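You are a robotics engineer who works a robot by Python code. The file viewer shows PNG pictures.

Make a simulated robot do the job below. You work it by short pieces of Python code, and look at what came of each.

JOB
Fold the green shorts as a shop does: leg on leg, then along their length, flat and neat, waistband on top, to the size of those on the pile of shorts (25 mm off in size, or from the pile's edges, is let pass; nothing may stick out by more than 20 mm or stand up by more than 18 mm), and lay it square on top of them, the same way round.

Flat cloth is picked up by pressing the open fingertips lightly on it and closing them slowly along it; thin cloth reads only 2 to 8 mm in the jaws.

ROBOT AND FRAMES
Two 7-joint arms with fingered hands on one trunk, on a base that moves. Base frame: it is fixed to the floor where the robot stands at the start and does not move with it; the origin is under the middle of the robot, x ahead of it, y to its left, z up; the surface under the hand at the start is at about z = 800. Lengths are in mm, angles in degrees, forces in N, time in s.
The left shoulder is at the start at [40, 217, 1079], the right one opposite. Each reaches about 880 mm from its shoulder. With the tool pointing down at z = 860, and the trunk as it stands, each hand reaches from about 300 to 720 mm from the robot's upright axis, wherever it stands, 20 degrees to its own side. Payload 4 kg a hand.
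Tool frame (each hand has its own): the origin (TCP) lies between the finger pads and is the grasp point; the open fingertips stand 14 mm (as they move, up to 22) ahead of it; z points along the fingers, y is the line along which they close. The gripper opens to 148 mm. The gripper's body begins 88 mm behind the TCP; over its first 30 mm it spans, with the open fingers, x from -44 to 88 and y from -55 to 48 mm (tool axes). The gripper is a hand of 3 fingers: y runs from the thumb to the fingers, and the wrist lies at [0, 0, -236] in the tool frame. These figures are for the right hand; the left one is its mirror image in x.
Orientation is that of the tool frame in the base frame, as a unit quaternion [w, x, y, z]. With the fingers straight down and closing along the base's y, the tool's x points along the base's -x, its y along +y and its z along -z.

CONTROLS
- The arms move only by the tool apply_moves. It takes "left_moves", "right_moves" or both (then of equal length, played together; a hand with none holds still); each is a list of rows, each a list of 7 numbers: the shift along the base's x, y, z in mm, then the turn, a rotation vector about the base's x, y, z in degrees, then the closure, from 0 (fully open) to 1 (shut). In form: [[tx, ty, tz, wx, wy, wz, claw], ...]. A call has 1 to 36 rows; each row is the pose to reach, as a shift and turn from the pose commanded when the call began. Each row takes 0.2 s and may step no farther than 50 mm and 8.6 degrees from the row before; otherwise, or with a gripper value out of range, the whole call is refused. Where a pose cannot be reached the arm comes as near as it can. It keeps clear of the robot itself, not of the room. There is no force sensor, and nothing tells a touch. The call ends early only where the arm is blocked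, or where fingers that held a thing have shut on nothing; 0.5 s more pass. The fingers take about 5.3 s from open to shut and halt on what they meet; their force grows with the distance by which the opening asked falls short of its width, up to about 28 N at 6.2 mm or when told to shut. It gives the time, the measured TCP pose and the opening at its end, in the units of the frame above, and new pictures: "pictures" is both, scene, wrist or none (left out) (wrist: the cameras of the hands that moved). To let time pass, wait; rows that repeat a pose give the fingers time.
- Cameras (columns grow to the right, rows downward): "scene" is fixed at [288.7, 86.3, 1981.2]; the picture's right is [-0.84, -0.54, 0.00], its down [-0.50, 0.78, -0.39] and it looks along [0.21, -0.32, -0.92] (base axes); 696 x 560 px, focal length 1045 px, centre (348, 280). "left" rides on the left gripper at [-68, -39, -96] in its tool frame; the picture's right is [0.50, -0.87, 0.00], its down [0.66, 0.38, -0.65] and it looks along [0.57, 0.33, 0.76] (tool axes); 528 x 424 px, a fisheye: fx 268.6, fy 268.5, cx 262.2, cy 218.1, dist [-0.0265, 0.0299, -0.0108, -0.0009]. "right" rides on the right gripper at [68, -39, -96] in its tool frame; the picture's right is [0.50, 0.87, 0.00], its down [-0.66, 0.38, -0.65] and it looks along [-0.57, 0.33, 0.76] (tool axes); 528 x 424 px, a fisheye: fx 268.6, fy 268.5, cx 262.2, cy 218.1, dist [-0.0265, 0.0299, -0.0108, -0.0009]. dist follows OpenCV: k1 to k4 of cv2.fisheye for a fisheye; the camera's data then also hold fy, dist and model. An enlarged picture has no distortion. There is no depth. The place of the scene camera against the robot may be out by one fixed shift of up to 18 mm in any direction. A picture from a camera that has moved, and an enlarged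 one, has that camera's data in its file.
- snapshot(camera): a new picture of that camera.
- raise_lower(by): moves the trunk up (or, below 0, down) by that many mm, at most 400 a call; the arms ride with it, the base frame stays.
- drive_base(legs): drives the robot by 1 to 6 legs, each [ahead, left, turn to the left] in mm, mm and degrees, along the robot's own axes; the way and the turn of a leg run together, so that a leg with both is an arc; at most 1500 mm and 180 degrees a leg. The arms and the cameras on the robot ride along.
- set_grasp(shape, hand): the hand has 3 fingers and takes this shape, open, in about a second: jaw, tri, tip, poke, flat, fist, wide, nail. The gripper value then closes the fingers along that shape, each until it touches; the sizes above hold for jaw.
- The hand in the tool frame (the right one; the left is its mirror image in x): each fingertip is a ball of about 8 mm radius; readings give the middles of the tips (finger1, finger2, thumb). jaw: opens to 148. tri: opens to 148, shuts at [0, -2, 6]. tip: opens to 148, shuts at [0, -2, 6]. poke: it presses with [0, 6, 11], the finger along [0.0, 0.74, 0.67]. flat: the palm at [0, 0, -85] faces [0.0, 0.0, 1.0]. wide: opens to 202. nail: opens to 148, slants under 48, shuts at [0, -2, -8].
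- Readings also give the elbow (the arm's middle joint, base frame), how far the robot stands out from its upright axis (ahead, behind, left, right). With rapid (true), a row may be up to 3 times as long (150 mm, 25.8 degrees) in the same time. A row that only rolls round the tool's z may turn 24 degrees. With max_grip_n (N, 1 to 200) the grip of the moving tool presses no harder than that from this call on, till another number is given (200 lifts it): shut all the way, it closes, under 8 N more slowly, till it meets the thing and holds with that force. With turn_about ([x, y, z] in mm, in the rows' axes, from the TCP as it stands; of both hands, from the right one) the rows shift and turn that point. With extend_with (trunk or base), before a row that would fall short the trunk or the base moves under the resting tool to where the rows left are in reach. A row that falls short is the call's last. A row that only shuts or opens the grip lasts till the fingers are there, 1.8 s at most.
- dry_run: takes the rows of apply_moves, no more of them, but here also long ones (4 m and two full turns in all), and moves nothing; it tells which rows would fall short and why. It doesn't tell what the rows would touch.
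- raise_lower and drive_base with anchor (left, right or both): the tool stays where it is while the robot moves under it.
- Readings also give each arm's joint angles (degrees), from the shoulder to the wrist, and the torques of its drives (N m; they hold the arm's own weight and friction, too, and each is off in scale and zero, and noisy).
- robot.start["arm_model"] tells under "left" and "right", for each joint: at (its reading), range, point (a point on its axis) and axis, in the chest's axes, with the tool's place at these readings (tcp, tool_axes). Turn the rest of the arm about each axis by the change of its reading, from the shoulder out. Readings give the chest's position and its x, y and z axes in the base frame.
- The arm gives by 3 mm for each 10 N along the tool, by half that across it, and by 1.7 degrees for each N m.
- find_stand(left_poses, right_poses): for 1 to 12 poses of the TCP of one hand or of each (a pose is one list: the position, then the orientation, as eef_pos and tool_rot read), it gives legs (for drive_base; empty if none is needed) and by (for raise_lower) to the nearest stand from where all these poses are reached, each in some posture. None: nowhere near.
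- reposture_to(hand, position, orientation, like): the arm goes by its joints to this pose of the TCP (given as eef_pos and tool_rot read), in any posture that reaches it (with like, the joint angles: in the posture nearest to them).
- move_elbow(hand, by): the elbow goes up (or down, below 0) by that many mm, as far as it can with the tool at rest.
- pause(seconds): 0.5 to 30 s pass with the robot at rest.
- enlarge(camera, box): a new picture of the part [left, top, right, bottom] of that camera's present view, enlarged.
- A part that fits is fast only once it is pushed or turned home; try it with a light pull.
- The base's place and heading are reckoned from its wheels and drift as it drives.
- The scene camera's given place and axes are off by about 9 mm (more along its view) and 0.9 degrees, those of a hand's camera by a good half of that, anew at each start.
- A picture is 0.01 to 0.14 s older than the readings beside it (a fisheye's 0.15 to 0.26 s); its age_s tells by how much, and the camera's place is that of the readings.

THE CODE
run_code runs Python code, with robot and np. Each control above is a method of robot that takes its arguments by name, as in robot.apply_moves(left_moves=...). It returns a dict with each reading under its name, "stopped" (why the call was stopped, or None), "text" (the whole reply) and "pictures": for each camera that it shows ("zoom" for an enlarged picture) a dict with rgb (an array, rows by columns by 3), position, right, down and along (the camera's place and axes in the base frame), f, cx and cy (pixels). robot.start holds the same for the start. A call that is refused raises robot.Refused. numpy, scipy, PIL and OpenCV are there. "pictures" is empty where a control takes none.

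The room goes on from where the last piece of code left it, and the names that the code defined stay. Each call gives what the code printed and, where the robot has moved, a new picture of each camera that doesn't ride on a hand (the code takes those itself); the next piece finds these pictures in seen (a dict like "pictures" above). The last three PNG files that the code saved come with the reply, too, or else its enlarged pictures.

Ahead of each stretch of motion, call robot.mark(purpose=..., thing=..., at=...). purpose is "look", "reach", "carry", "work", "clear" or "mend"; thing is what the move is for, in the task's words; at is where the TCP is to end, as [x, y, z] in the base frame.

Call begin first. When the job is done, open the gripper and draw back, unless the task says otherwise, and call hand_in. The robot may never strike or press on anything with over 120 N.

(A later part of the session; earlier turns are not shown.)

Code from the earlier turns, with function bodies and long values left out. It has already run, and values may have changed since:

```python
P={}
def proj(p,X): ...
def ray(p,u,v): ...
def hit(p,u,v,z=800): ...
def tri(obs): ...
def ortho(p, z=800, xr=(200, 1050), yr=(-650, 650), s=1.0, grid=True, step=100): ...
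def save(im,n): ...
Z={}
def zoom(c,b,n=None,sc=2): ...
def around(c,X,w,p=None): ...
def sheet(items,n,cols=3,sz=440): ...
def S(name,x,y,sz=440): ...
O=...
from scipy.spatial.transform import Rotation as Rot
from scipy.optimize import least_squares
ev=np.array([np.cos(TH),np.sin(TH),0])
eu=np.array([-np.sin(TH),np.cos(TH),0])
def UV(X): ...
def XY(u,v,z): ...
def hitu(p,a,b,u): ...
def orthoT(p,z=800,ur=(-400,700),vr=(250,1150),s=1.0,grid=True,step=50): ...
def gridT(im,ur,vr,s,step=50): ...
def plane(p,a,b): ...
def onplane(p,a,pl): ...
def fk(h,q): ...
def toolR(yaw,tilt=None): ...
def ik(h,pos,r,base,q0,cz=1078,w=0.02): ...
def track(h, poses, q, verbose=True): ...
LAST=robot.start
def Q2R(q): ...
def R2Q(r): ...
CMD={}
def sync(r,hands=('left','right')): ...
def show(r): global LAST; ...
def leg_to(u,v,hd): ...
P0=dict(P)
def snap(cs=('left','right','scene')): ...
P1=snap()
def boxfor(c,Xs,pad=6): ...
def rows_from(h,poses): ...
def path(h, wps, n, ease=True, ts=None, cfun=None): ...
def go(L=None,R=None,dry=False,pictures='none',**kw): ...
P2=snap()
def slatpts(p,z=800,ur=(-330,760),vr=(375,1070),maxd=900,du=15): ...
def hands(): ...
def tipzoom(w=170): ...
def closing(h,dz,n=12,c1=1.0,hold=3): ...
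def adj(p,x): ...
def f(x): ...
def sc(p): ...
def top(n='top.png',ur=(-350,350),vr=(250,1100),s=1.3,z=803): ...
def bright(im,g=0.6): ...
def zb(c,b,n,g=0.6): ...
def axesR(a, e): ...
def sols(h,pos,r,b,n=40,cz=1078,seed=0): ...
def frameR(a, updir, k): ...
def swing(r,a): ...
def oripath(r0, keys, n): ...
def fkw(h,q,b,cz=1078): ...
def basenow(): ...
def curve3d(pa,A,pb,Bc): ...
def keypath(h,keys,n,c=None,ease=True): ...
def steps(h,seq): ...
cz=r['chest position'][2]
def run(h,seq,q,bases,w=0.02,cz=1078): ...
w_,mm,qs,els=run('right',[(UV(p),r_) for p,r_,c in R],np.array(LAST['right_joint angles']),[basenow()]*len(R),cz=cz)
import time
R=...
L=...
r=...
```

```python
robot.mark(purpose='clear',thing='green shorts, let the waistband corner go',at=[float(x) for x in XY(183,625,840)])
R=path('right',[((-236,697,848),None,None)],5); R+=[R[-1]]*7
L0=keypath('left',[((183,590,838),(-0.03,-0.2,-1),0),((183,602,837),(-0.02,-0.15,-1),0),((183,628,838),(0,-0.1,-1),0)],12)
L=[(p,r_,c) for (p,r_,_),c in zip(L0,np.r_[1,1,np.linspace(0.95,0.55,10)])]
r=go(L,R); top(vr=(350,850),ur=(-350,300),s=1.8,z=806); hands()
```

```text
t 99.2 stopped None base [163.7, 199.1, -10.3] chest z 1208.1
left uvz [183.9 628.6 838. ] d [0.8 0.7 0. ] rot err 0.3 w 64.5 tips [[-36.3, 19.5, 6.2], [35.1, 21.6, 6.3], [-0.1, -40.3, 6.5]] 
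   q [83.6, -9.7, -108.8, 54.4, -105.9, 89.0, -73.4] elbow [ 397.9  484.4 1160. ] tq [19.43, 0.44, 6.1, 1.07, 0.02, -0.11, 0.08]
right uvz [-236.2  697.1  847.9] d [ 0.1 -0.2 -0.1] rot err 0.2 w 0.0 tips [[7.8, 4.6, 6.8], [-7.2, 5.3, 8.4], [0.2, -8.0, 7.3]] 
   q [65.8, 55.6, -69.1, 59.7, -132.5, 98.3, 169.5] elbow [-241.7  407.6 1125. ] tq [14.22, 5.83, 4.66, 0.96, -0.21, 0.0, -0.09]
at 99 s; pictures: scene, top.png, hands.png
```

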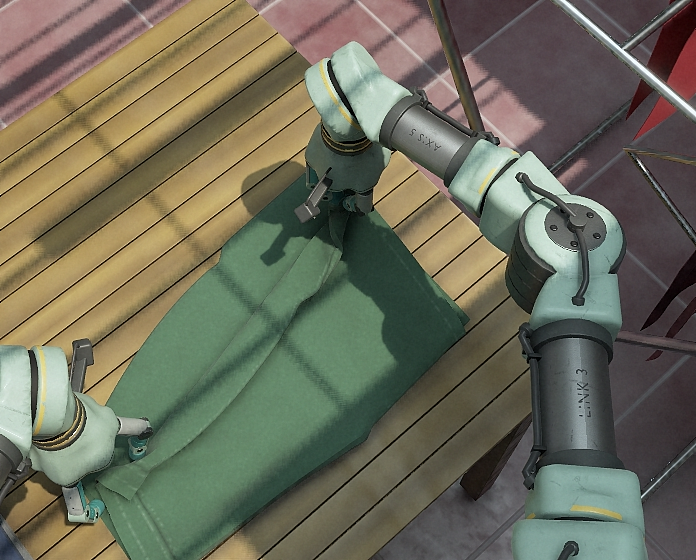

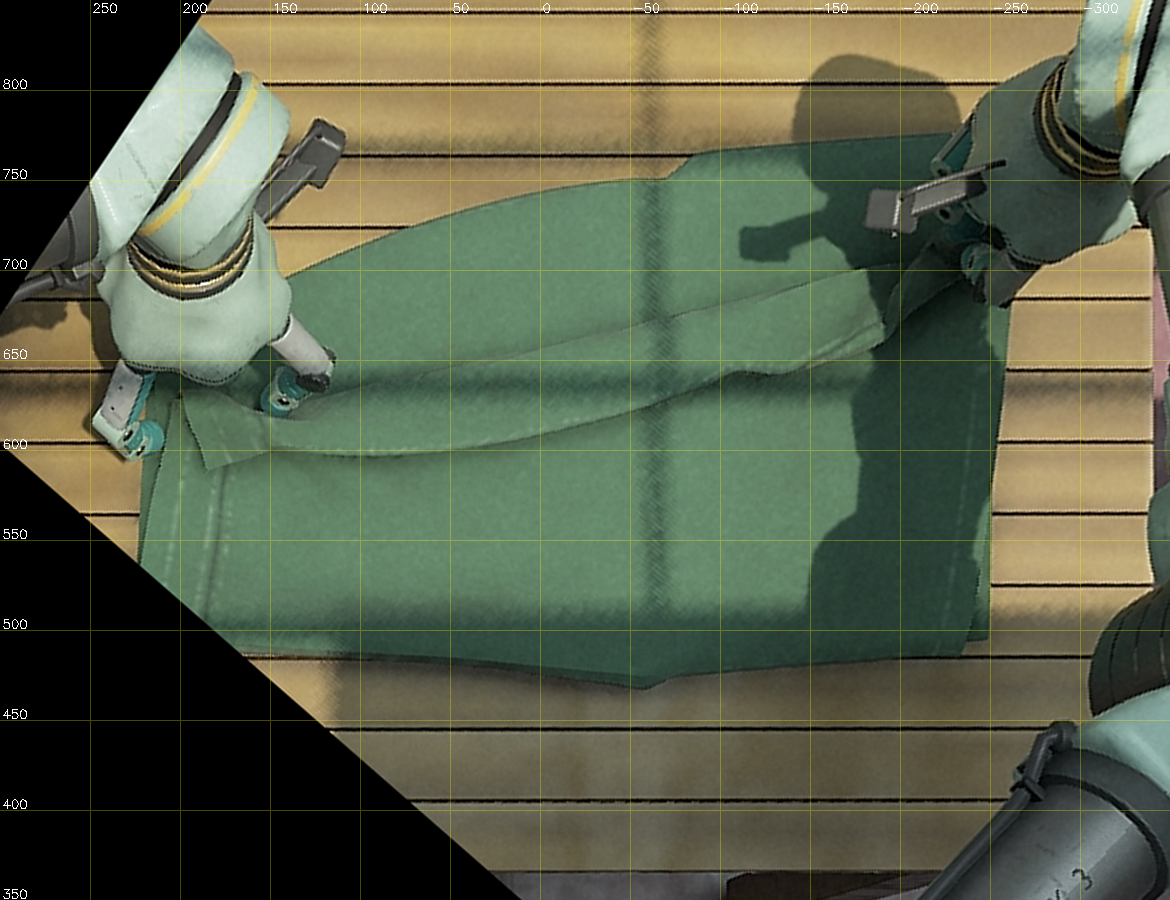

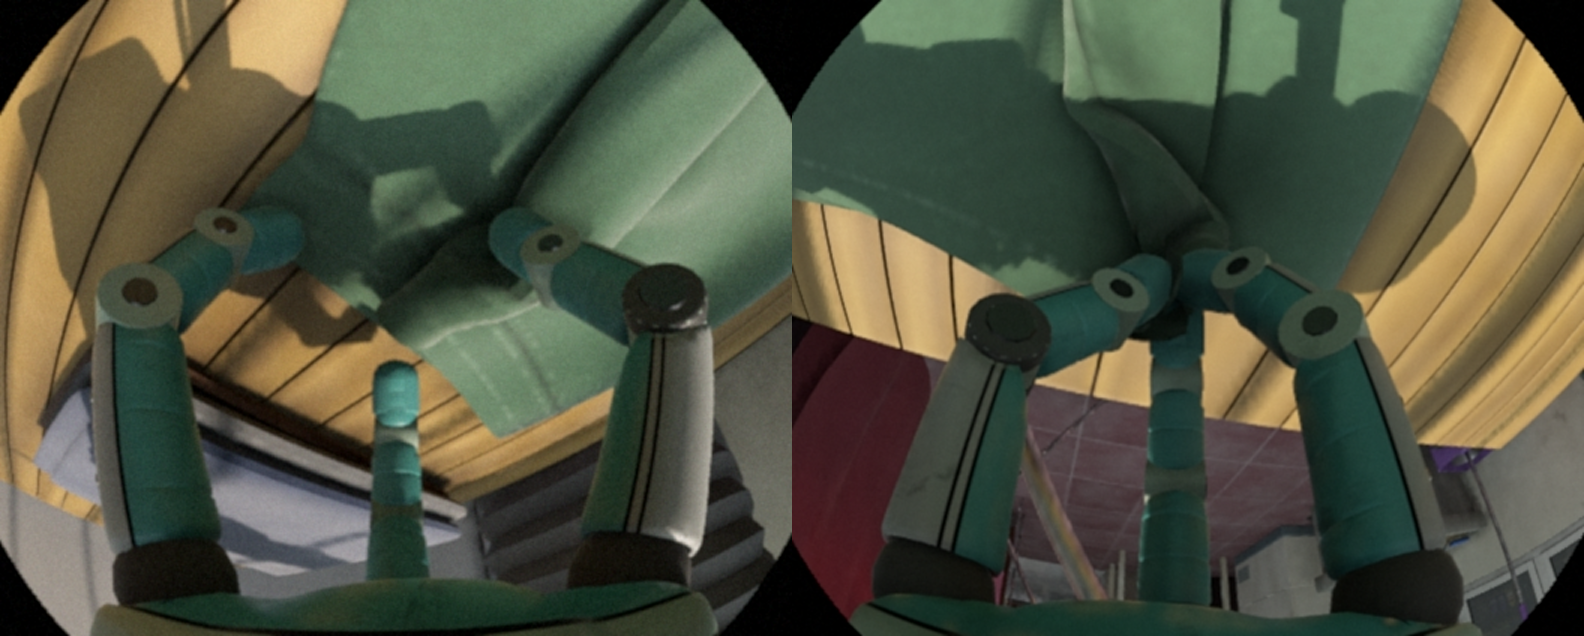

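```python
robot.mark(purpose='clear',thing='green shorts, let the hem corner go',at=[float(x) for x in XY(-225,735,880)])
R0=keypath('right',[((-236,703,846),(0,0.05,-1),0),((-235,718,848),(0,0.08,-1),0),((-228,738,880),(0,0.12,-1),-8)],13)
R=[(p,r_,c) for (p,r_,_),c in zip(R0,np.r_[np.linspace(0.95,0.6,9),[0.6]*4])]
L=keypath('left',[((180,622,860),(0,-0.05,-1),0),((172,605,872),(0,0,-1),0)],13)
r=go(L,R); top(vr=(350,850),ur=(-350,300),s=1.8,z=806); hands()
```

```text
t 103.4 stopped None base [163.7, 199.1, -10.3] chest z 1206.4
left uvz [172.7 605.  871.7] d [ 0.2  0.6 -0.3] rot err 0.2 w 64.5 tips [[-36.3, 19.5, 6.2], [35.1, 21.6, 6.3], [-0.1, -40.3, 6.5]] 
   q [88.1, -6.1, -106.6, 72.0, -112.3, 87.5, -58.0] elbow [ 421.4  490.3 1187. ] tq [18.08, -0.05, 6.54, 0.19, 0.04, -0.11, 0.02]
right uvz [-227.5  738.2  879.9] d [ 0.3  0.4 -0.1] rot err 0.1 w 60.1 tips [[32.9, 18.5, 5.2], [-32.2, 18.7, 5.1], [0.3, -37.3, 5.4]] 
   q [70.6, 52.8, -69.2, 55.7, -132.8, 96.8, 160.9] elbow [-228.3  425.7 1136. ] tq [14.7, 4.63, 4.56, 1.45, -0.13, 0.11, -0.06]
at 103 s; pictures: scene, top.png, hands.png
```

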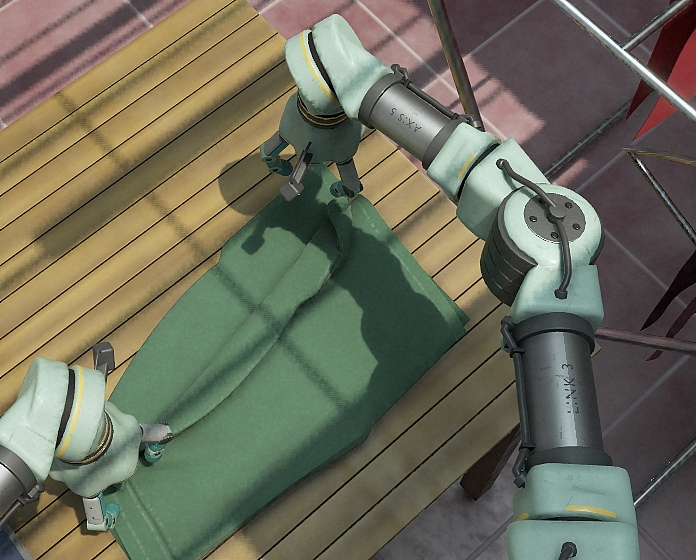

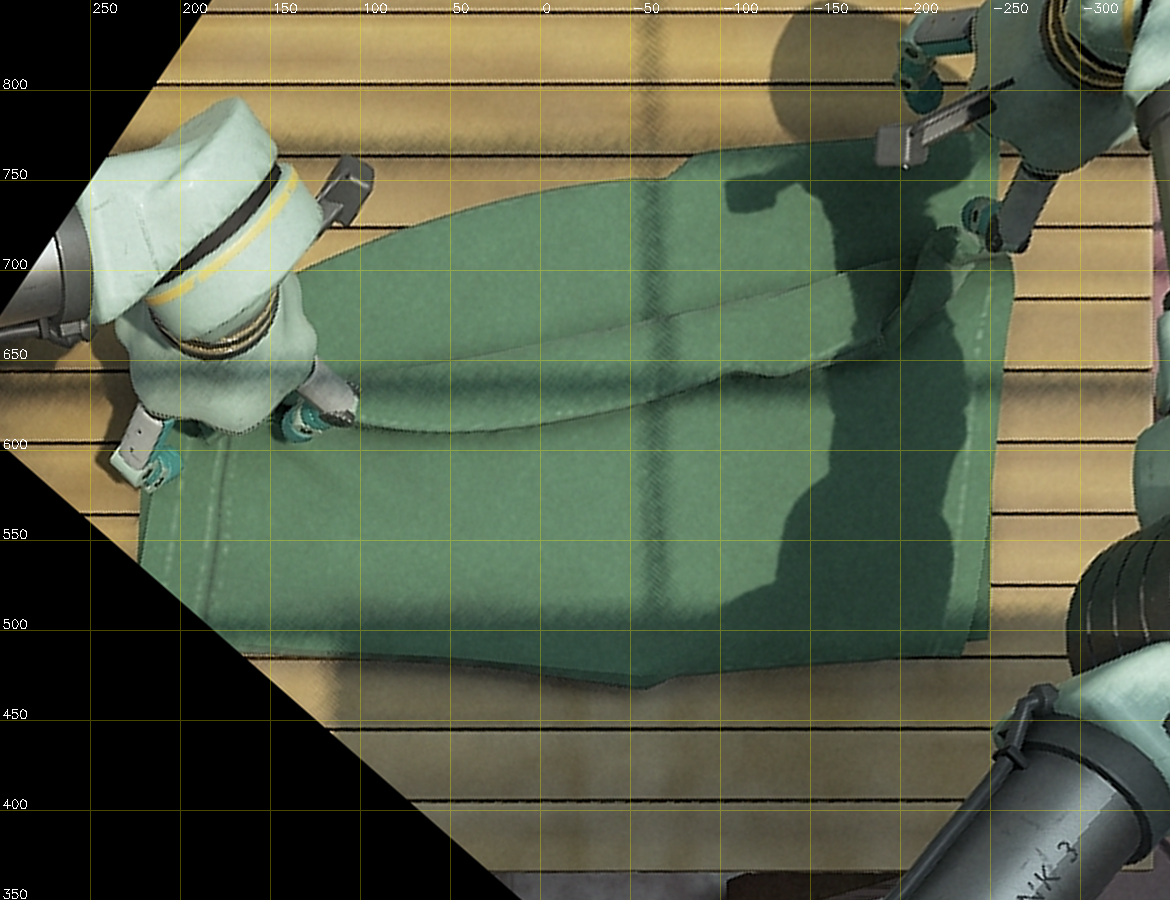

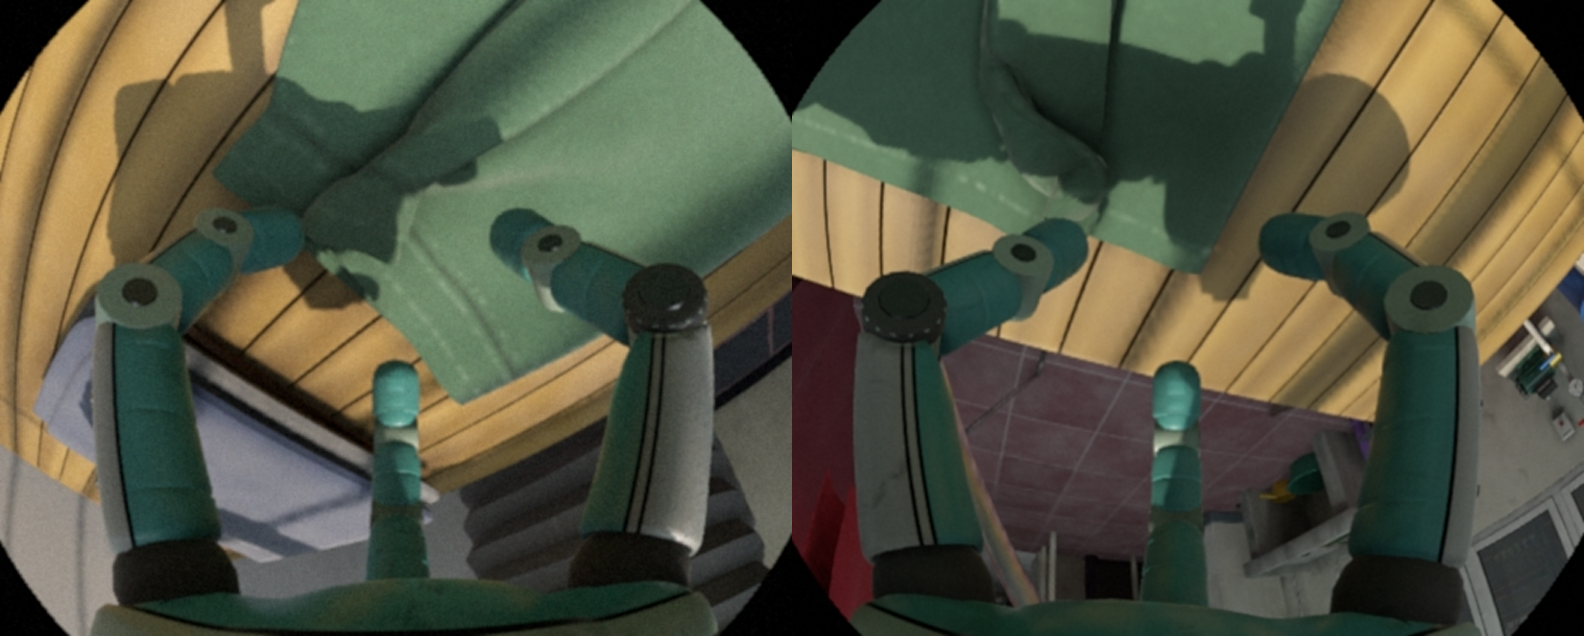

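```python
zb('right',[100,0,300,190],'la')
zb('left',[150,40,400,260],'lb',0.7)
zb('scene',[255,170,385,320],'lc',0.65)
```

```text
at 103 s; pictures: zla.png, zlb.png, zlc.png
```

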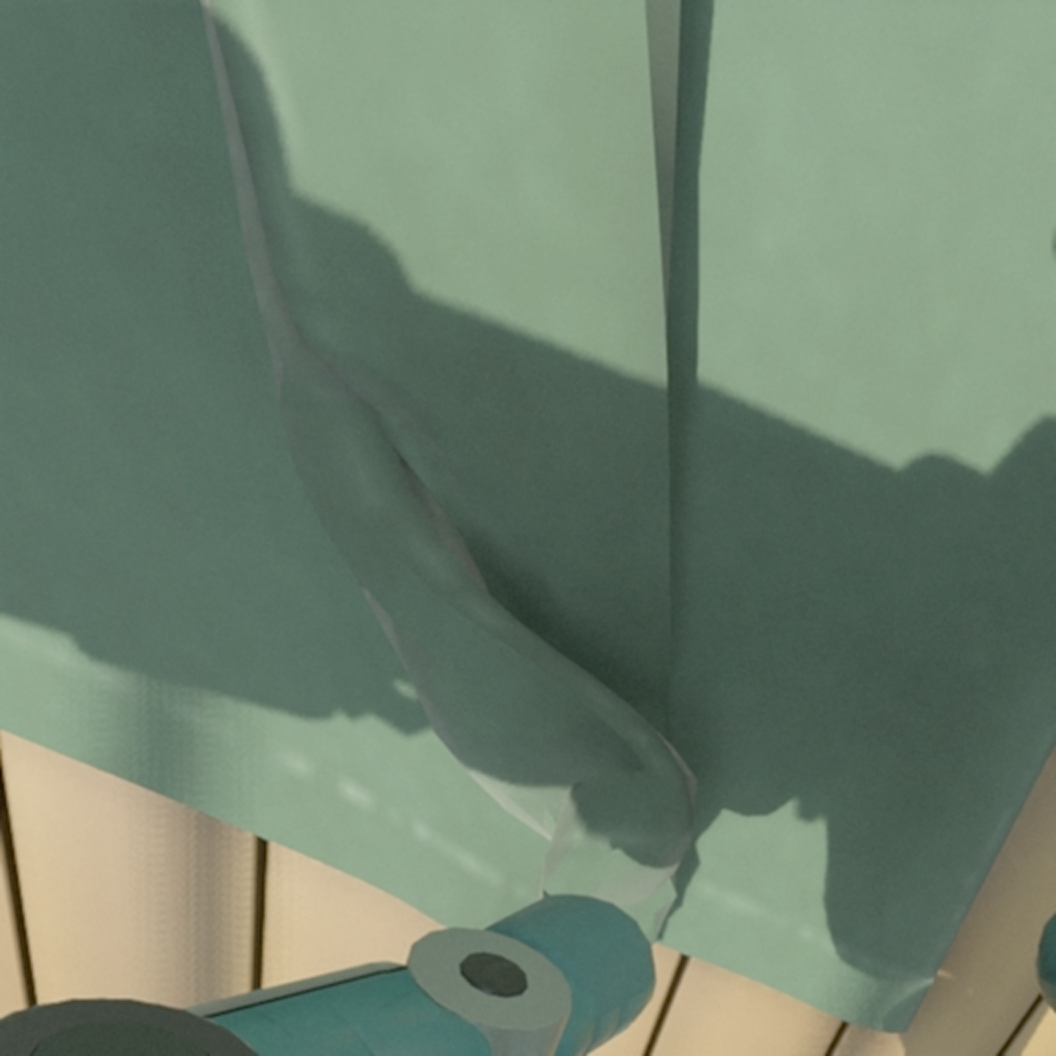

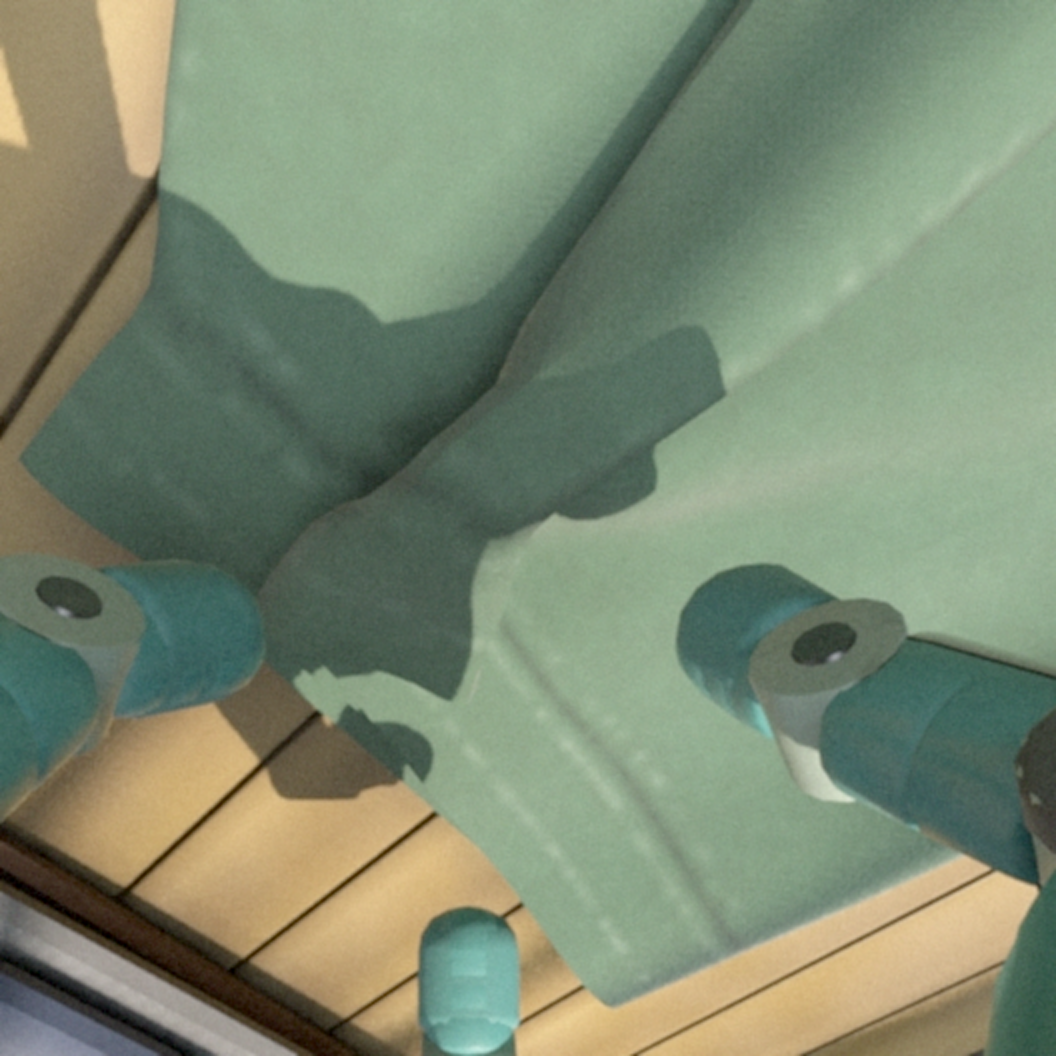

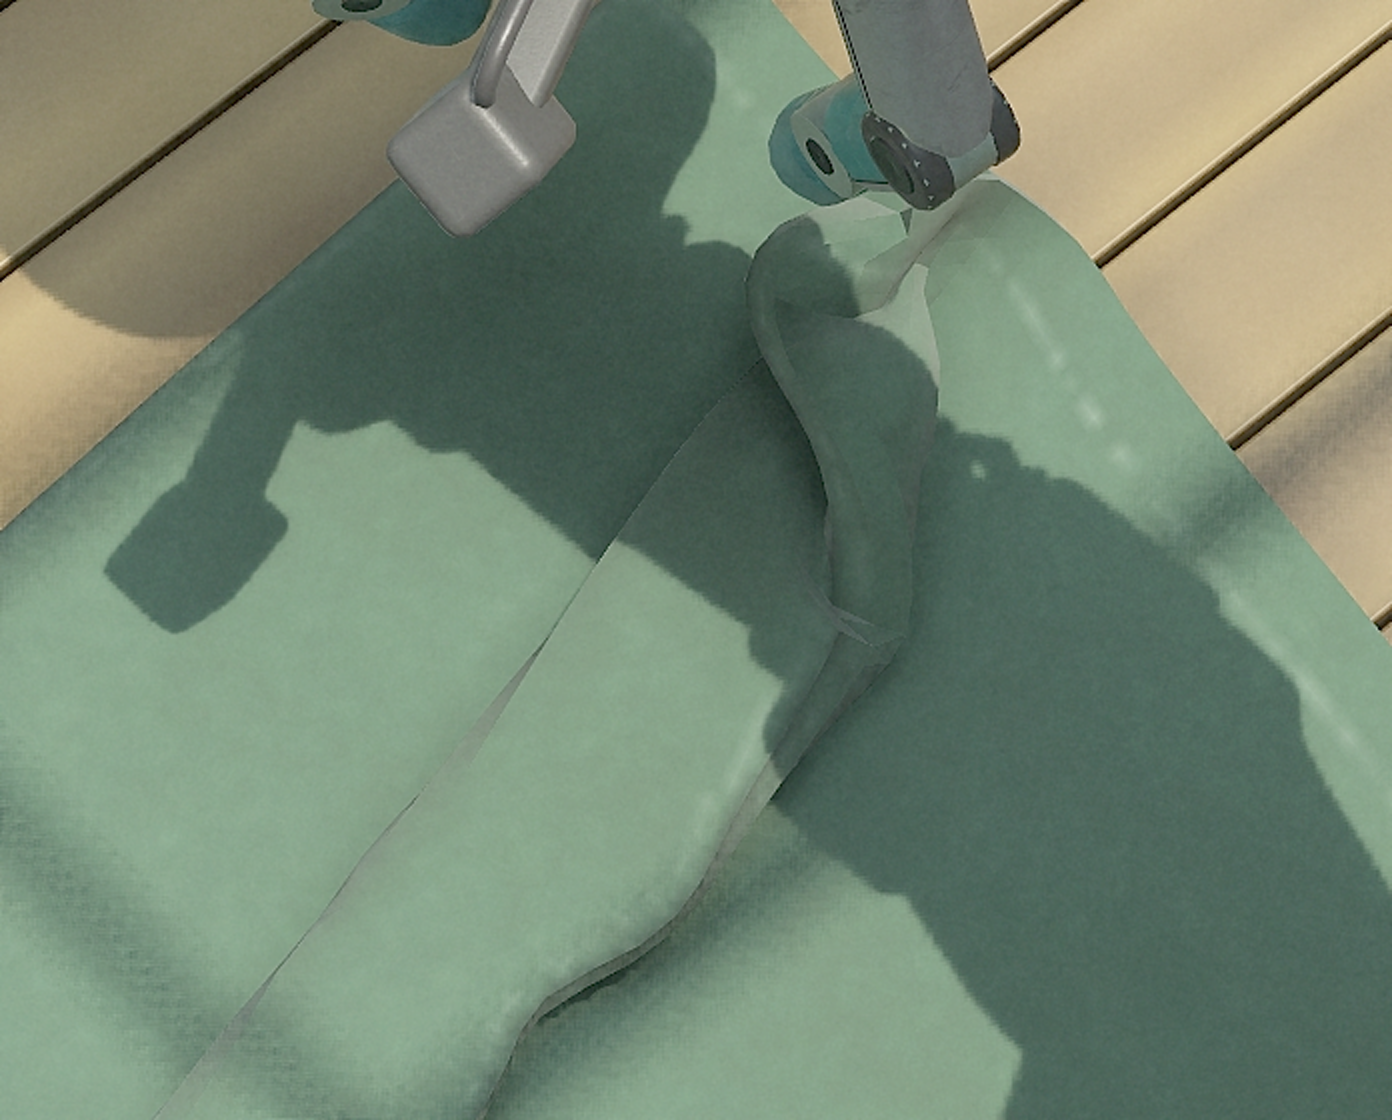

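```python
b0=basenow(); b2=(115,112,-12)
bs=[np.array(b0)+(np.array(b2)-b0)*s for s in np.linspace(0.2,1,5)]
for h in ('left','right'):
    w_,mm,q2,els=run(h,[(UV(CMD[h][0]),CMD[h][1])]*5,np.array(LAST[h+'_joint angles']),bs,cz=cz); print(h,round(w_),round(mm),np.round(q2[-1]),np.round(els[-1]))
    print(UV(CMD[h][1].apply([0,1,0])))
robot.mark(purpose='mend',thing='green shorts, stroke the turned-back side seam flat',at=[float(x) for x in XY(-115,640,833)])
lg=leg_to(*b2); print(lg)
r=robot.drive_base(legs=[lg],anchor='both'); sync(r); show(r)
```

```text
left 0 20 [  90.   13. -109.   89. -114.   85.  -57.] [ 413.  496. 1196.]
[ 1.   0.3 -0. ]
right 0 1 [  63.   43.  -56.   69. -152.  110.  171.] [-310.  444. 1095.]
[-0.1  1.   0.1]
[-1.3386181566495126, -121.24958562079198, -1.6999999999999993]
t 106.8 stopped None base [143.7, 79.0, -11.7] chest z 1206.9
left uvz [171.3 605.2 872. ] d [0. 0. 0.] rot err 0.0 w 64.5 tips [[-36.3, 19.5, 6.2], [35.1, 21.6, 6.3], [-0.1, -40.3, 6.5]] 
   q [90.4, 14.2, -108.9, 91.7, -114.5, 84.2, -55.8] elbow [ 417.2  497.7 1201. ] tq [17.64, 0.92, 7.33, 0.87, 0.09, -0.11, -0.03]
right uvz [-228.8  737.8  880. ] d [0. 0. 0.] rot err 0.0 w 60.1 tips [[32.9, 18.5, 5.2], [-32.2, 18.7, 5.1], [0.3, -37.3, 5.4]] 
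   q [63.8, 44.2, -57.8, 72.3, -150.2, 109.8, 173.7] elbow [-320.3  442.2 1099. ] tq [16.06, 4.34, 4.86, 1.82, -0.07, 0.06, -0.07]
at 107 s; pictures: scene
```

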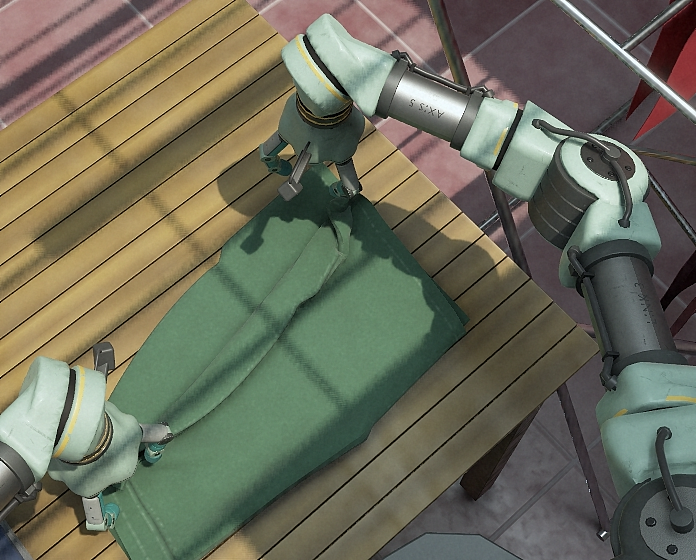

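```python
snap()
def slatfit(p,maxd=450):
    X=slatpts(p,maxd=maxd,du=8); w=np.array([UV(x) for x in X]); k=np.round((w[:,1]-406.5)/40); c=UV(p['position'])
    A=np.c_[np.ones(len(k)),k-k.mean(),(w[:,0]-w[:,0].mean())/1000]; ok=np.ones(len(k),bool); y=w[:,1]-406.5-40*k
    for it in range(5):
        s_=np.linalg.lstsq(A[ok],y[ok],rcond=None)[0]; e=y-A@s_; ok=abs(e)<max(0.8,2.5*np.std(e[ok]))
    print('n',ok.sum(),'dv %.1f dpitch %.2f slope %.1f'%tuple(s_),'at u',round(w[:,0].mean()),'v',round(w[:,1].mean()))
slatfit(P['left']); slatfit(P['right'])
save(np.hstack([orthoT(P['left'],z=803,ur=(60,340),vr=(440,800),s=2,step=20),orthoT(P['right'],z=803,ur=(-360,-80),vr=(440,800),s=2,step=20)]),'lr.png')
def tipsW(h,p,r,c):
    rad=8+74*(1-c); T=np.array([[0.866*rad,0.5*rad,6],[-0.866*rad,0.5*rad,6],[0,-rad,6]])
    return np.array([UV(p+r.apply(t)) for t in T])
rC=toolR(-45.7,-15*eu)
for h,uvz,c in [('left',(115,600,828),0.25),('right',(-115,635,828),0.18)]:
    print(tipsW(h,XY(*uvz),rC,c))
```

```text
n 124 dv 2.6 dpitch -0.36 slope 17.2 at u 265 v 658
n 142 dv -11.8 dpitch -0.10 slope -3.7 at u -185 v 827
Traceback (most recent call last):
  File "code63", line 14, in <module>
    rC=toolR(-45.7,-15*eu)
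  File "code10", line 25, in toolR
    r=Rot.from_euler('z',yaw,degrees=True)*R0
      ~~~~~~~~~~~~~~~~~~~~~~~~~~~~~~~~~~~~^~~
TypeError: Argument 'other' has incorrect type (expected scipy.spatial.transform._rotation.Rotation, got list)
at 107 s; pictures: lr.png
```

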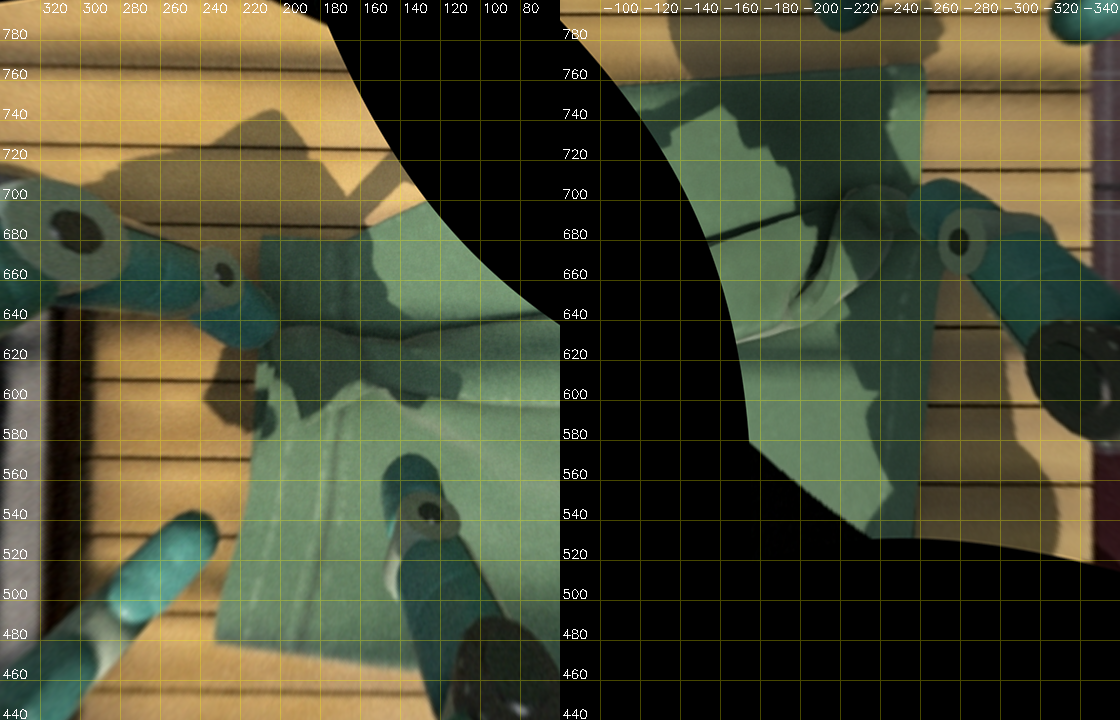

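```python
RDOWN=Rot.from_quat([0,1,0,0])
def toolR(yaw,tilt=None):
    r=Rot.from_euler('z',yaw,degrees=True)*RDOWN
    if tilt is not None: r=Rot.from_rotvec(np.asarray(tilt,float),degrees=True)*r
    return r
def mount(p,x):
    A=np.c_[p['right'],p['down'],p['along']]; q=dict(p); q['position']=p['position']+A@x[:3]
    B=A@Rot.from_rotvec(x[3:],degrees=True).as_matrix(); q['right'],q['down'],q['along']=B.T; return q
PIV=XY(0,600,0)
def drift(p,d):   # odometry frame -> table-true frame
    Rm=Rot.from_euler('z',d[2],degrees=True).as_matrix(); q=dict(p)
    q['position']=Rm@(p['position']-PIV)+PIV+XY(d[0],d[1],0)
    for k_ in ('right','down','along'): q[k_]=Rm@p[k_]
    return q
def camdirs(p,px):
    A=np.c_[p['right'],p['down'],p['along']]; return np.array([ray(p,*a)@A for a in px])
def hits(q,D,z=800):
    W=D@np.c_[q['right'],q['down'],q['along']].T; t=(z-q['position'][2])/W[:,2]; X=q['position']+t[:,None]*W
    return np.c_[X@eu,X@ev],t
OBS=[]; KEY=[]
def addslats(p,h,st,dv=0,maxd=600):
    X=slatpts(p,maxd=maxd,du=12)
    if len(X)<5: return
    w=np.array([UV(x) for x in X]); k_=np.round((w[:,1]-406.5-dv)/40); e=w[:,1]-406.5-dv-40*k_; ok=abs(e-np.median(e))<9
    OBS.append((p,h,st,camdirs(p,proj(p,X[ok])),k_[ok]))
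for PP,st in [(P0,0),(P1,1),(P2,1)]:
    for h in ('left','right'): addslats(PP[h],h,st)
addslats(P['left'],'left',2,2); addslats(P['right'],'right',2,-11)
def addkey(p,a,h,st,uv,z=802): KEY.append((p,h,st,camdirs(p,[a]),np.array(uv,float),z))
pp,a,b=O['hemN'][0]; addkey(pp,(a,b),'left',0,(-254,408))
pp,a,b=O['hemN'][1]; addkey(pp,(a,b),'right',0,(-254,408))
pp,a,b=O['tabC'][1]; addkey(pp,(a,b),'right',0,(-342,366.5),800)
addkey(Z['cr'],(712/2,535/2),'right',1,(-254,408))
addkey(Z['la'],(905/2,1030/2),'right',3,(-254.5,779))
def solve(nst,x0=None):
    def f(x):
        m={'left':x[:6],'right':x[6:12]}; d=x[12:].reshape(-1,3); out=[]
        for p,h,st,D,k_ in OBS:
            uv,t=hits(drift(mount(p,m[h]),d[st]),D); out.append((uv[:,1]-406.5-40*k_)/(t/400)/np.sqrt(max(1,len(k_)/25)))
        for p,h,st,D,tg,z in KEY:
            uv,t=hits(drift(mount(p,m[h]),d[st]),D,z); out.append((uv[0]-tg)/2)
        out+=[x[[0,1,2,6,7,8]]/3,x[[3,4,5,9,10,11]]/0.5,(d/np.array([8,8,0.8])).ravel()]
        return np.concatenate(out)
    s=least_squares(f,np.zeros(12+3*nst),loss='soft_l1'); print(np.round(s.x[:12],2),'\n',np.round(s.x[12:].reshape(-1,3),2),'rms',np.sqrt(np.mean(s.fun**2))); return s.x
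# table's right edge and the lower hem corner from here
zb('right',[150,120,350,330],'ma',0.7); zb('left',[110,60,330,280],'mb',0.7)
xs=solve(4)
```

```text
[-4.7  2.8  1.6 -0.2  0.   0.3  5.9  1.9  1.7  0.2 -0.6  0.8] 
 [[-1.1  2.5  0.4]
 [ 0.1  2.6  0.7]
 [ 0.   1.8  1. ]
 [ 3.1  2.7  0.2]] rms 0.3338519492321197
at 107 s; pictures: zma.png, zmb.png
```

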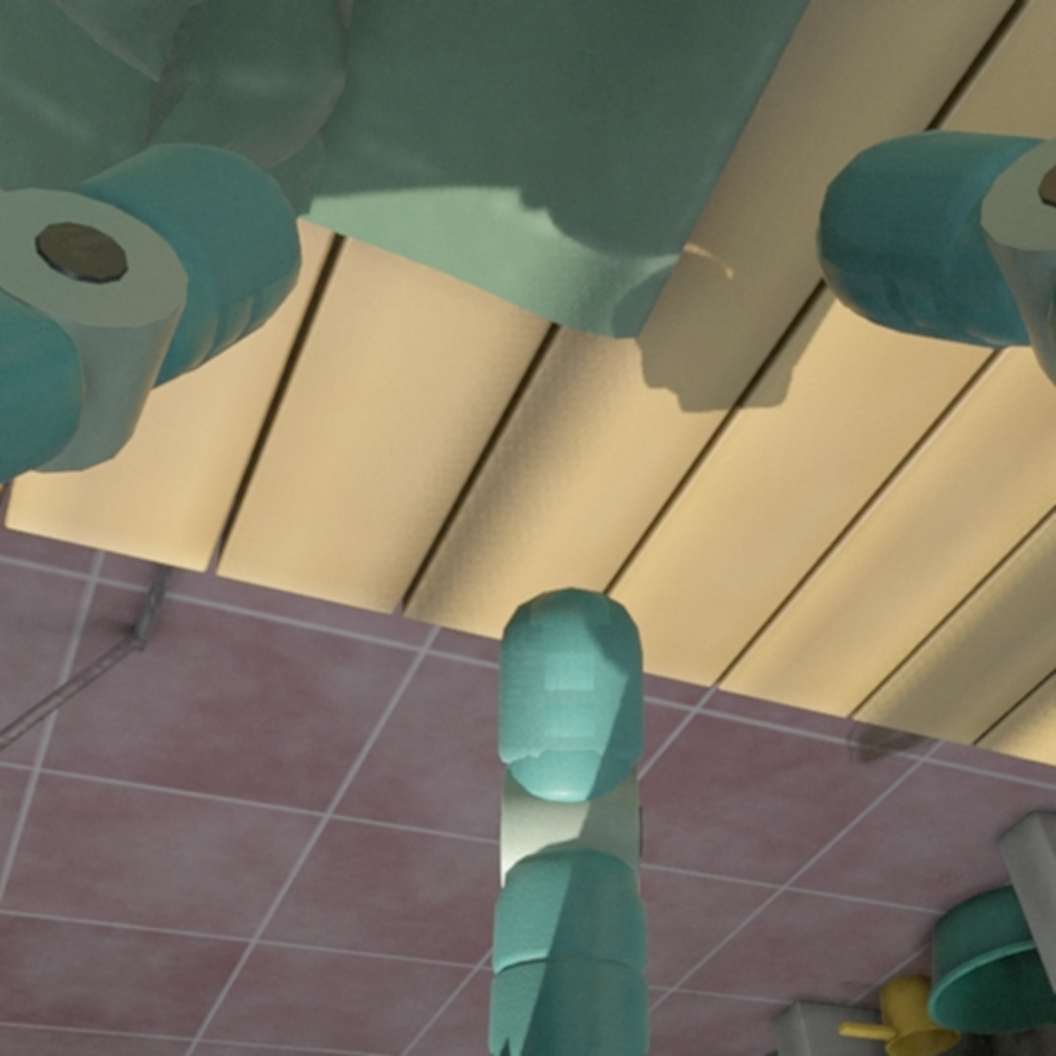

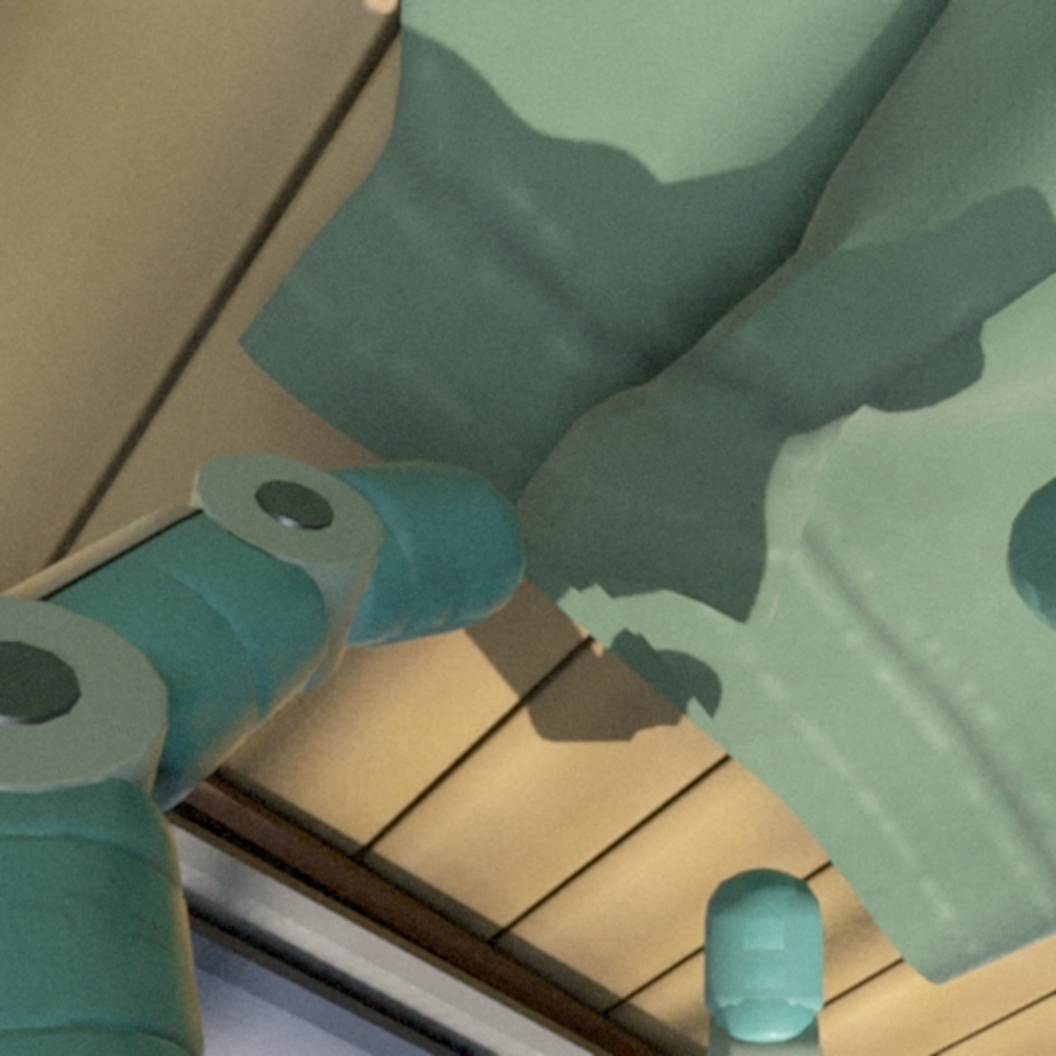

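```python
addkey(Z['ma'],(213/2,573/2),'right',2,(-342,726.5),800); addkey(Z['ma'],(401/2,614/2),'right',2,(-342,766.5),800); addkey(Z['ma'],(637/2,338/2),'right',2,(-254.5,779))
addkey(Z['mb'],(240/2,340/2),'left',2,(216,681))
xs=solve(4); MT={'left':xs[:6],'right':xs[6:12]}; DR=xs[12:].reshape(-1,3)[2].copy()
def RD(): return Rot.from_euler('z',DR[2],degrees=True)
def tr(X): return RD().apply(np.array(X,float)-PIV)+PIV+XY(DR[0],DR[1],0)
def hc(p,h): return drift(mount(p,MT[h]),DR)
def sync(r,hands=('left','right')):
    for h in hands: CMD[h]=[tr(r[h+'_eef_pos']),RD()*Q2R(r[h+'_tool_rot']),CMD[h][2]]
def rows_from(h,poses):
    p0,r0,_=CMD[h]; I=RD().inv()
    return [[float(x) for x in (*I.apply(p-p0),*I.apply((r*r0.inv()).as_rotvec(degrees=True)),np.clip(c,0,1))] for p,r,c in poses]
def show(r):
    global LAST; LAST=r
    print('t',r['time'],'stopped',r['stopped'],'base',np.round(basenow(),1),'chest z',r['chest position'][2])
    for h in ('left','right'):
        p=tr(r[h+'_eef_pos']); R_=RD()*Q2R(r[h+'_tool_rot'])
        print(h,'uvz',UV(p),'d',UV(p-CMD[h][0]),'rot err %.1f'%np.degrees((R_*CMD[h][1].inv()).magnitude()),'w',r[h+'_gripper_width'],'tips',r[h+'_fingertips'],'\n   q',r[h+'_joint angles'],'elbow',UV(tr(r[h+'_elbow'])),'tq',r[h+'_joint torques'])
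def basenow():
    bx,by,hd=LAST['robot x, y, heading']; w=UV(tr([bx,by,0])); return (w[0],w[1],hd+DR[2])
def leg_to(u,v,hd):
    u0,v0,h0=basenow(); d=(XY(u,v,0)-XY(u0,v0,0))[:2]; th=np.radians(hd-h0); a=np.radians(h0)+th/2; s=np.sinc(th/2/np.pi)
    return [float((d[0]*np.cos(a)+d[1]*np.sin(a))/s),float((-d[0]*np.sin(a)+d[1]*np.cos(a))/s),float(hd-h0)]
sync(LAST); show(LAST)
def tipsW(p,r,c):
    rad=8+74*(1-c); T=np.array([[0.866*rad,0.5*rad,6],[-0.866*rad,0.5*rad,6],[0,-rad,6]])
    return np.array([UV(p+r.apply(t)) for t in T])
rC=toolR(-45.7,-15*eu)
for uvz,c in [((115,603,832),0.25),((-115,635,833),0.18)]: print(tipsW(XY(*uvz),rC,c))
def check(h,seq,b=None):
    w_,mm,qs,els=run(h,[(UV(p),r_) for p,r_,c in seq],np.array(LAST[h+'_joint angles']),[b or basenow()]*len(seq),cz=LAST['chest position'][2])
    print(h,'step',steps(h,seq),'err %.1f margin %.0f'%(w_,mm),'q',np.round(qs[-1]),'elbow',np.round(els[-1]),'min u',np.round(els[els[:,0].argmin()]))
L=path('left',[((125,603,868),rC,0.3),((115,603,836),rC,0.25)],14,ts=[0.7,1])
R=path('right',[((-125,640,872),rC,0.22),((-115,635,837),rC,0.18)],14,ts=[0.75,1])
check('left',L);check('right',R)
```

```text
[-4.8  1.9  1.  -0.2 -0.   0.4  6.2  1.6  1.5  0.1 -0.6  0.9] 
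 [[-0.8  2.2  0.5]
 [ 0.7  2.2  0.7]
 [ 2.5  1.4  1.1]
 [ 2.8  2.8  0.2]] rms 0.34321612940921564
t 106.8 stopped None base [108.2 116.2 -10.6] chest z 1206.9
left uvz [173.9 603.4 872. ] d [0. 0. 0.] rot err 0.0 w 64.5 tips [[-36.3, 19.5, 6.2], [35.1, 21.6, 6.3], [-0.1, -40.3, 6.5]] 
   q [90.4, 14.2, -108.9, 91.7, -114.5, 84.2, -55.8] elbow [ 417.7  491.1 1201. ] tq [17.64, 0.92, 7.33, 0.87, 0.09, -0.11, -0.03]
right uvz [-223.6  743.6  880. ] d [0. 0. 0.] rot err 0.0 w 60.1 tips [[32.9, 18.5, 5.2], [-32.2, 18.7, 5.1], [0.3, -37.3, 5.4]] 
   q [63.8, 44.2, -57.8, 72.3, -150.2, 109.8, 173.7] elbow [-320.7  449.7 1099. ] tq [16.06, 4.34, 4.86, 1.82, -0.07, 0.06, -0.07]
[[170.  573.9 818. ]
 [115.  665.9 842.6]
 [ 60.  573.9 818. ]]
[[ -55.5  603.4  818.3]
 [-115.   702.9  845. ]
 [-174.5  603.4  818.3]]
left step [8.9 3.3] err 0.0 margin 28 q [  88.    5. -115.   96. -134.   78.  -48.] elbow [ 365.  501. 1181.] min u [ 365.  501. 1181.]
right step [18.7  9.1] err 0.0 margin 1 q [  56.   50.  -71.  110. -156.  100.  152.] elbow [-346.  417. 1075.] min u [-356.  418. 1098.]
at 107 s; pictures: none, as the robot has not moved
```

```python
r=robot.move_elbow(hand='right',by=100); show(r)
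def rmix(h,r1,a): r0=CMD[h][1]; return Rot.from_rotvec(a*(r1*r0.inv()).as_rotvec())*r0
L=path('left',[((125,603,866),rmix('left',rC,0.9),0.3),((115,603,832),rC,0.25)],15,ts=[0.7,1])
R=path('right',[((-125,642,872),rmix('right',rC,0.9),0.22),((-115,635,833),rC,0.18)],15,ts=[0.75,1])
check('left',L);check('right',R)
r=go(L,R,dry=True)
```

```text
t 107.3 stopped None base [108.2 116.2 -10.5] chest z 1206.9
left uvz [174.3 603.3 871.9] d [ 0.4 -0.  -0.1] rot err 0.0 w 64.5 tips [[-36.3, 19.5, 6.2], [35.1, 21.6, 6.3], [-0.1, -40.3, 6.5]] 
   q [90.4, 14.3, -108.9, 91.7, -114.5, 84.2, -55.8] elbow [ 417.7  491.1 1201. ] tq [17.68, 0.34, 6.99, 0.65, 0.05, -0.19, 0.03]
right uvz [-223.3  743.6  880.2] d [0.3 0.  0.2] rot err 0.2 w 60.1 tips [[32.9, 18.5, 5.2], [-32.2, 18.7, 5.1], [0.3, -37.3, 5.4]] 
   q [63.8, 44.2, -57.8, 72.3, -150.2, 109.8, 173.7] elbow [-320.7  449.7 1099. ] tq [16.11, 4.42, 4.92, 1.84, -0.03, 0.0, -0.1]
left step [8.7 2.5] err 0.0 margin 28 q [  87.    5. -115.   96. -134.   77.  -48.] elbow [ 365.  500. 1178.] min u [ 365.  500. 1178.]
right step [17.   6.7] err 0.0 margin 1 q [  55.   50.  -70.  110. -157.  100.  151.] elbow [-345.  416. 1071.] min u [-350.  421. 1091.]
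every row is in reach
left fingertips at the last pose, as now bent (base frame): [[651.0, -68.0, 837.0], [605.0, -16.0, 821.0], [584.0, -84.0, 821.0]]
right fingertips at the last pose, as now bent (base frame): [[569.0, -248.0, 822.0], [612.0, -296.0, 838.0], [551.0, -311.0, 822.0]]
at 107 s; pictures: scene
```

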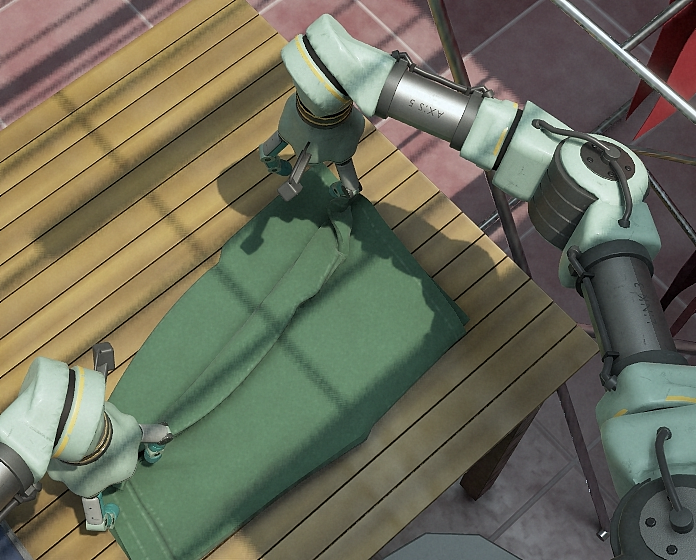

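```python
L=path('left',[((125,603,868),rmix('left',rC,0.9),0.3)],10)
R=path('right',[((-125,725,882),toolR(-45.7,-8*eu),0.3)],10)
check('right',R)
r=go(L,R)
if UV(tr(r['right_elbow']))[2]<1180:
    r=robot.move_elbow(hand='right',by=float(1205-UV(tr(r['right_elbow']))[2])); show(r)
L=path('left',[((117,603,850),rC,0.25),((115,603,832),rC,0.25)],10,ts=[0.65,1])
R=path('right',[((-118,645,865),rC,0.2),((-115,635,833),rC,0.18)],10,ts=[0.65,1])
check('left',L);check('right',R)
```

```text
right step [12.4  7.8] err 0.0 margin 2 q [  69.   41.  -71.   83. -145.  105.  131.] elbow [-297.  472. 1112.] min u [-316.  455. 1099.]
t 110.6 stopped None base [108.2 116.2 -10.5] chest z 1206.9
left uvz [125.2 602.8 868. ] d [ 0.2 -0.2  0. ] rot err 0.2 w 102.2 tips [[-51.6, 29.7, 6.4], [52.7, 29.8, 6.7], [-0.4, -59.9, 5.9]] 
   q [91.9, 8.1, -112.9, 100.1, -130.1, 79.9, -47.9] elbow [ 379.5  499.5 1208. ] tq [16.73, 1.25, 7.2, 0.75, -0.16, -0.13, -0.05]
right uvz [-125.7  725.2  882.7] d [-0.7  0.2  0.7] rot err 0.3 w 100.9 tips [[50.9, 30.3, 6.7], [-50.7, 29.5, 6.1], [0.0, -59.6, 6.2]] 
   q [69.4, 41.1, -71.2, 84.0, -144.9, 105.5, 131.5] elbow [-301.1  469.9 1113. ] tq [17.0, 2.92, 5.5, 1.29, -0.01, -0.03, -0.15]
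t 112.3 stopped None base [108.2 116.2 -10.6] chest z 1207.0
left uvz [125.3 602.9 867.9] d [ 0.3 -0.1 -0.1] rot err 0.2 w 102.2 tips [[-51.6, 29.7, 6.4], [52.7, 29.8, 6.7], [-0.4, -59.9, 5.9]] 
   q [91.8, 8.1, -112.9, 100.1, -130.1, 79.8, -47.9] elbow [ 379.5  499.5 1208. ] tq [17.89, 0.49, 7.35, 0.8, 0.0, -0.11, 0.04]
right uvz [-125.3  725.1  882. ] d [-0.3  0.1  0. ] rot err 0.3 w 100.9 tips [[50.9, 30.3, 6.7], [-50.7, 29.5, 6.1], [0.0, -59.6, 6.2]] 
   q [90.8, 41.1, -108.4, 84.0, -116.2, 78.8, 147.3] elbow [-299.6  485.1 1203. ] tq [17.3, -0.43, 5.08, -0.21, -0.01, -0.04, -0.12]
left step [5.4 0.5] err 0.0 margin 28 q [  87.    5. -115.   96. -134.   77.  -47.] elbow [ 364.  501. 1179.] min u [ 364.  501. 1179.]
right step [16.2  1.5] err 0.0 margin 1 q [  80.   51. -105.  110. -141.   78.  171.] elbow [-345.  448. 1157.] min u [-346.  449. 1173.]
at 112 s; pictures: scene
```

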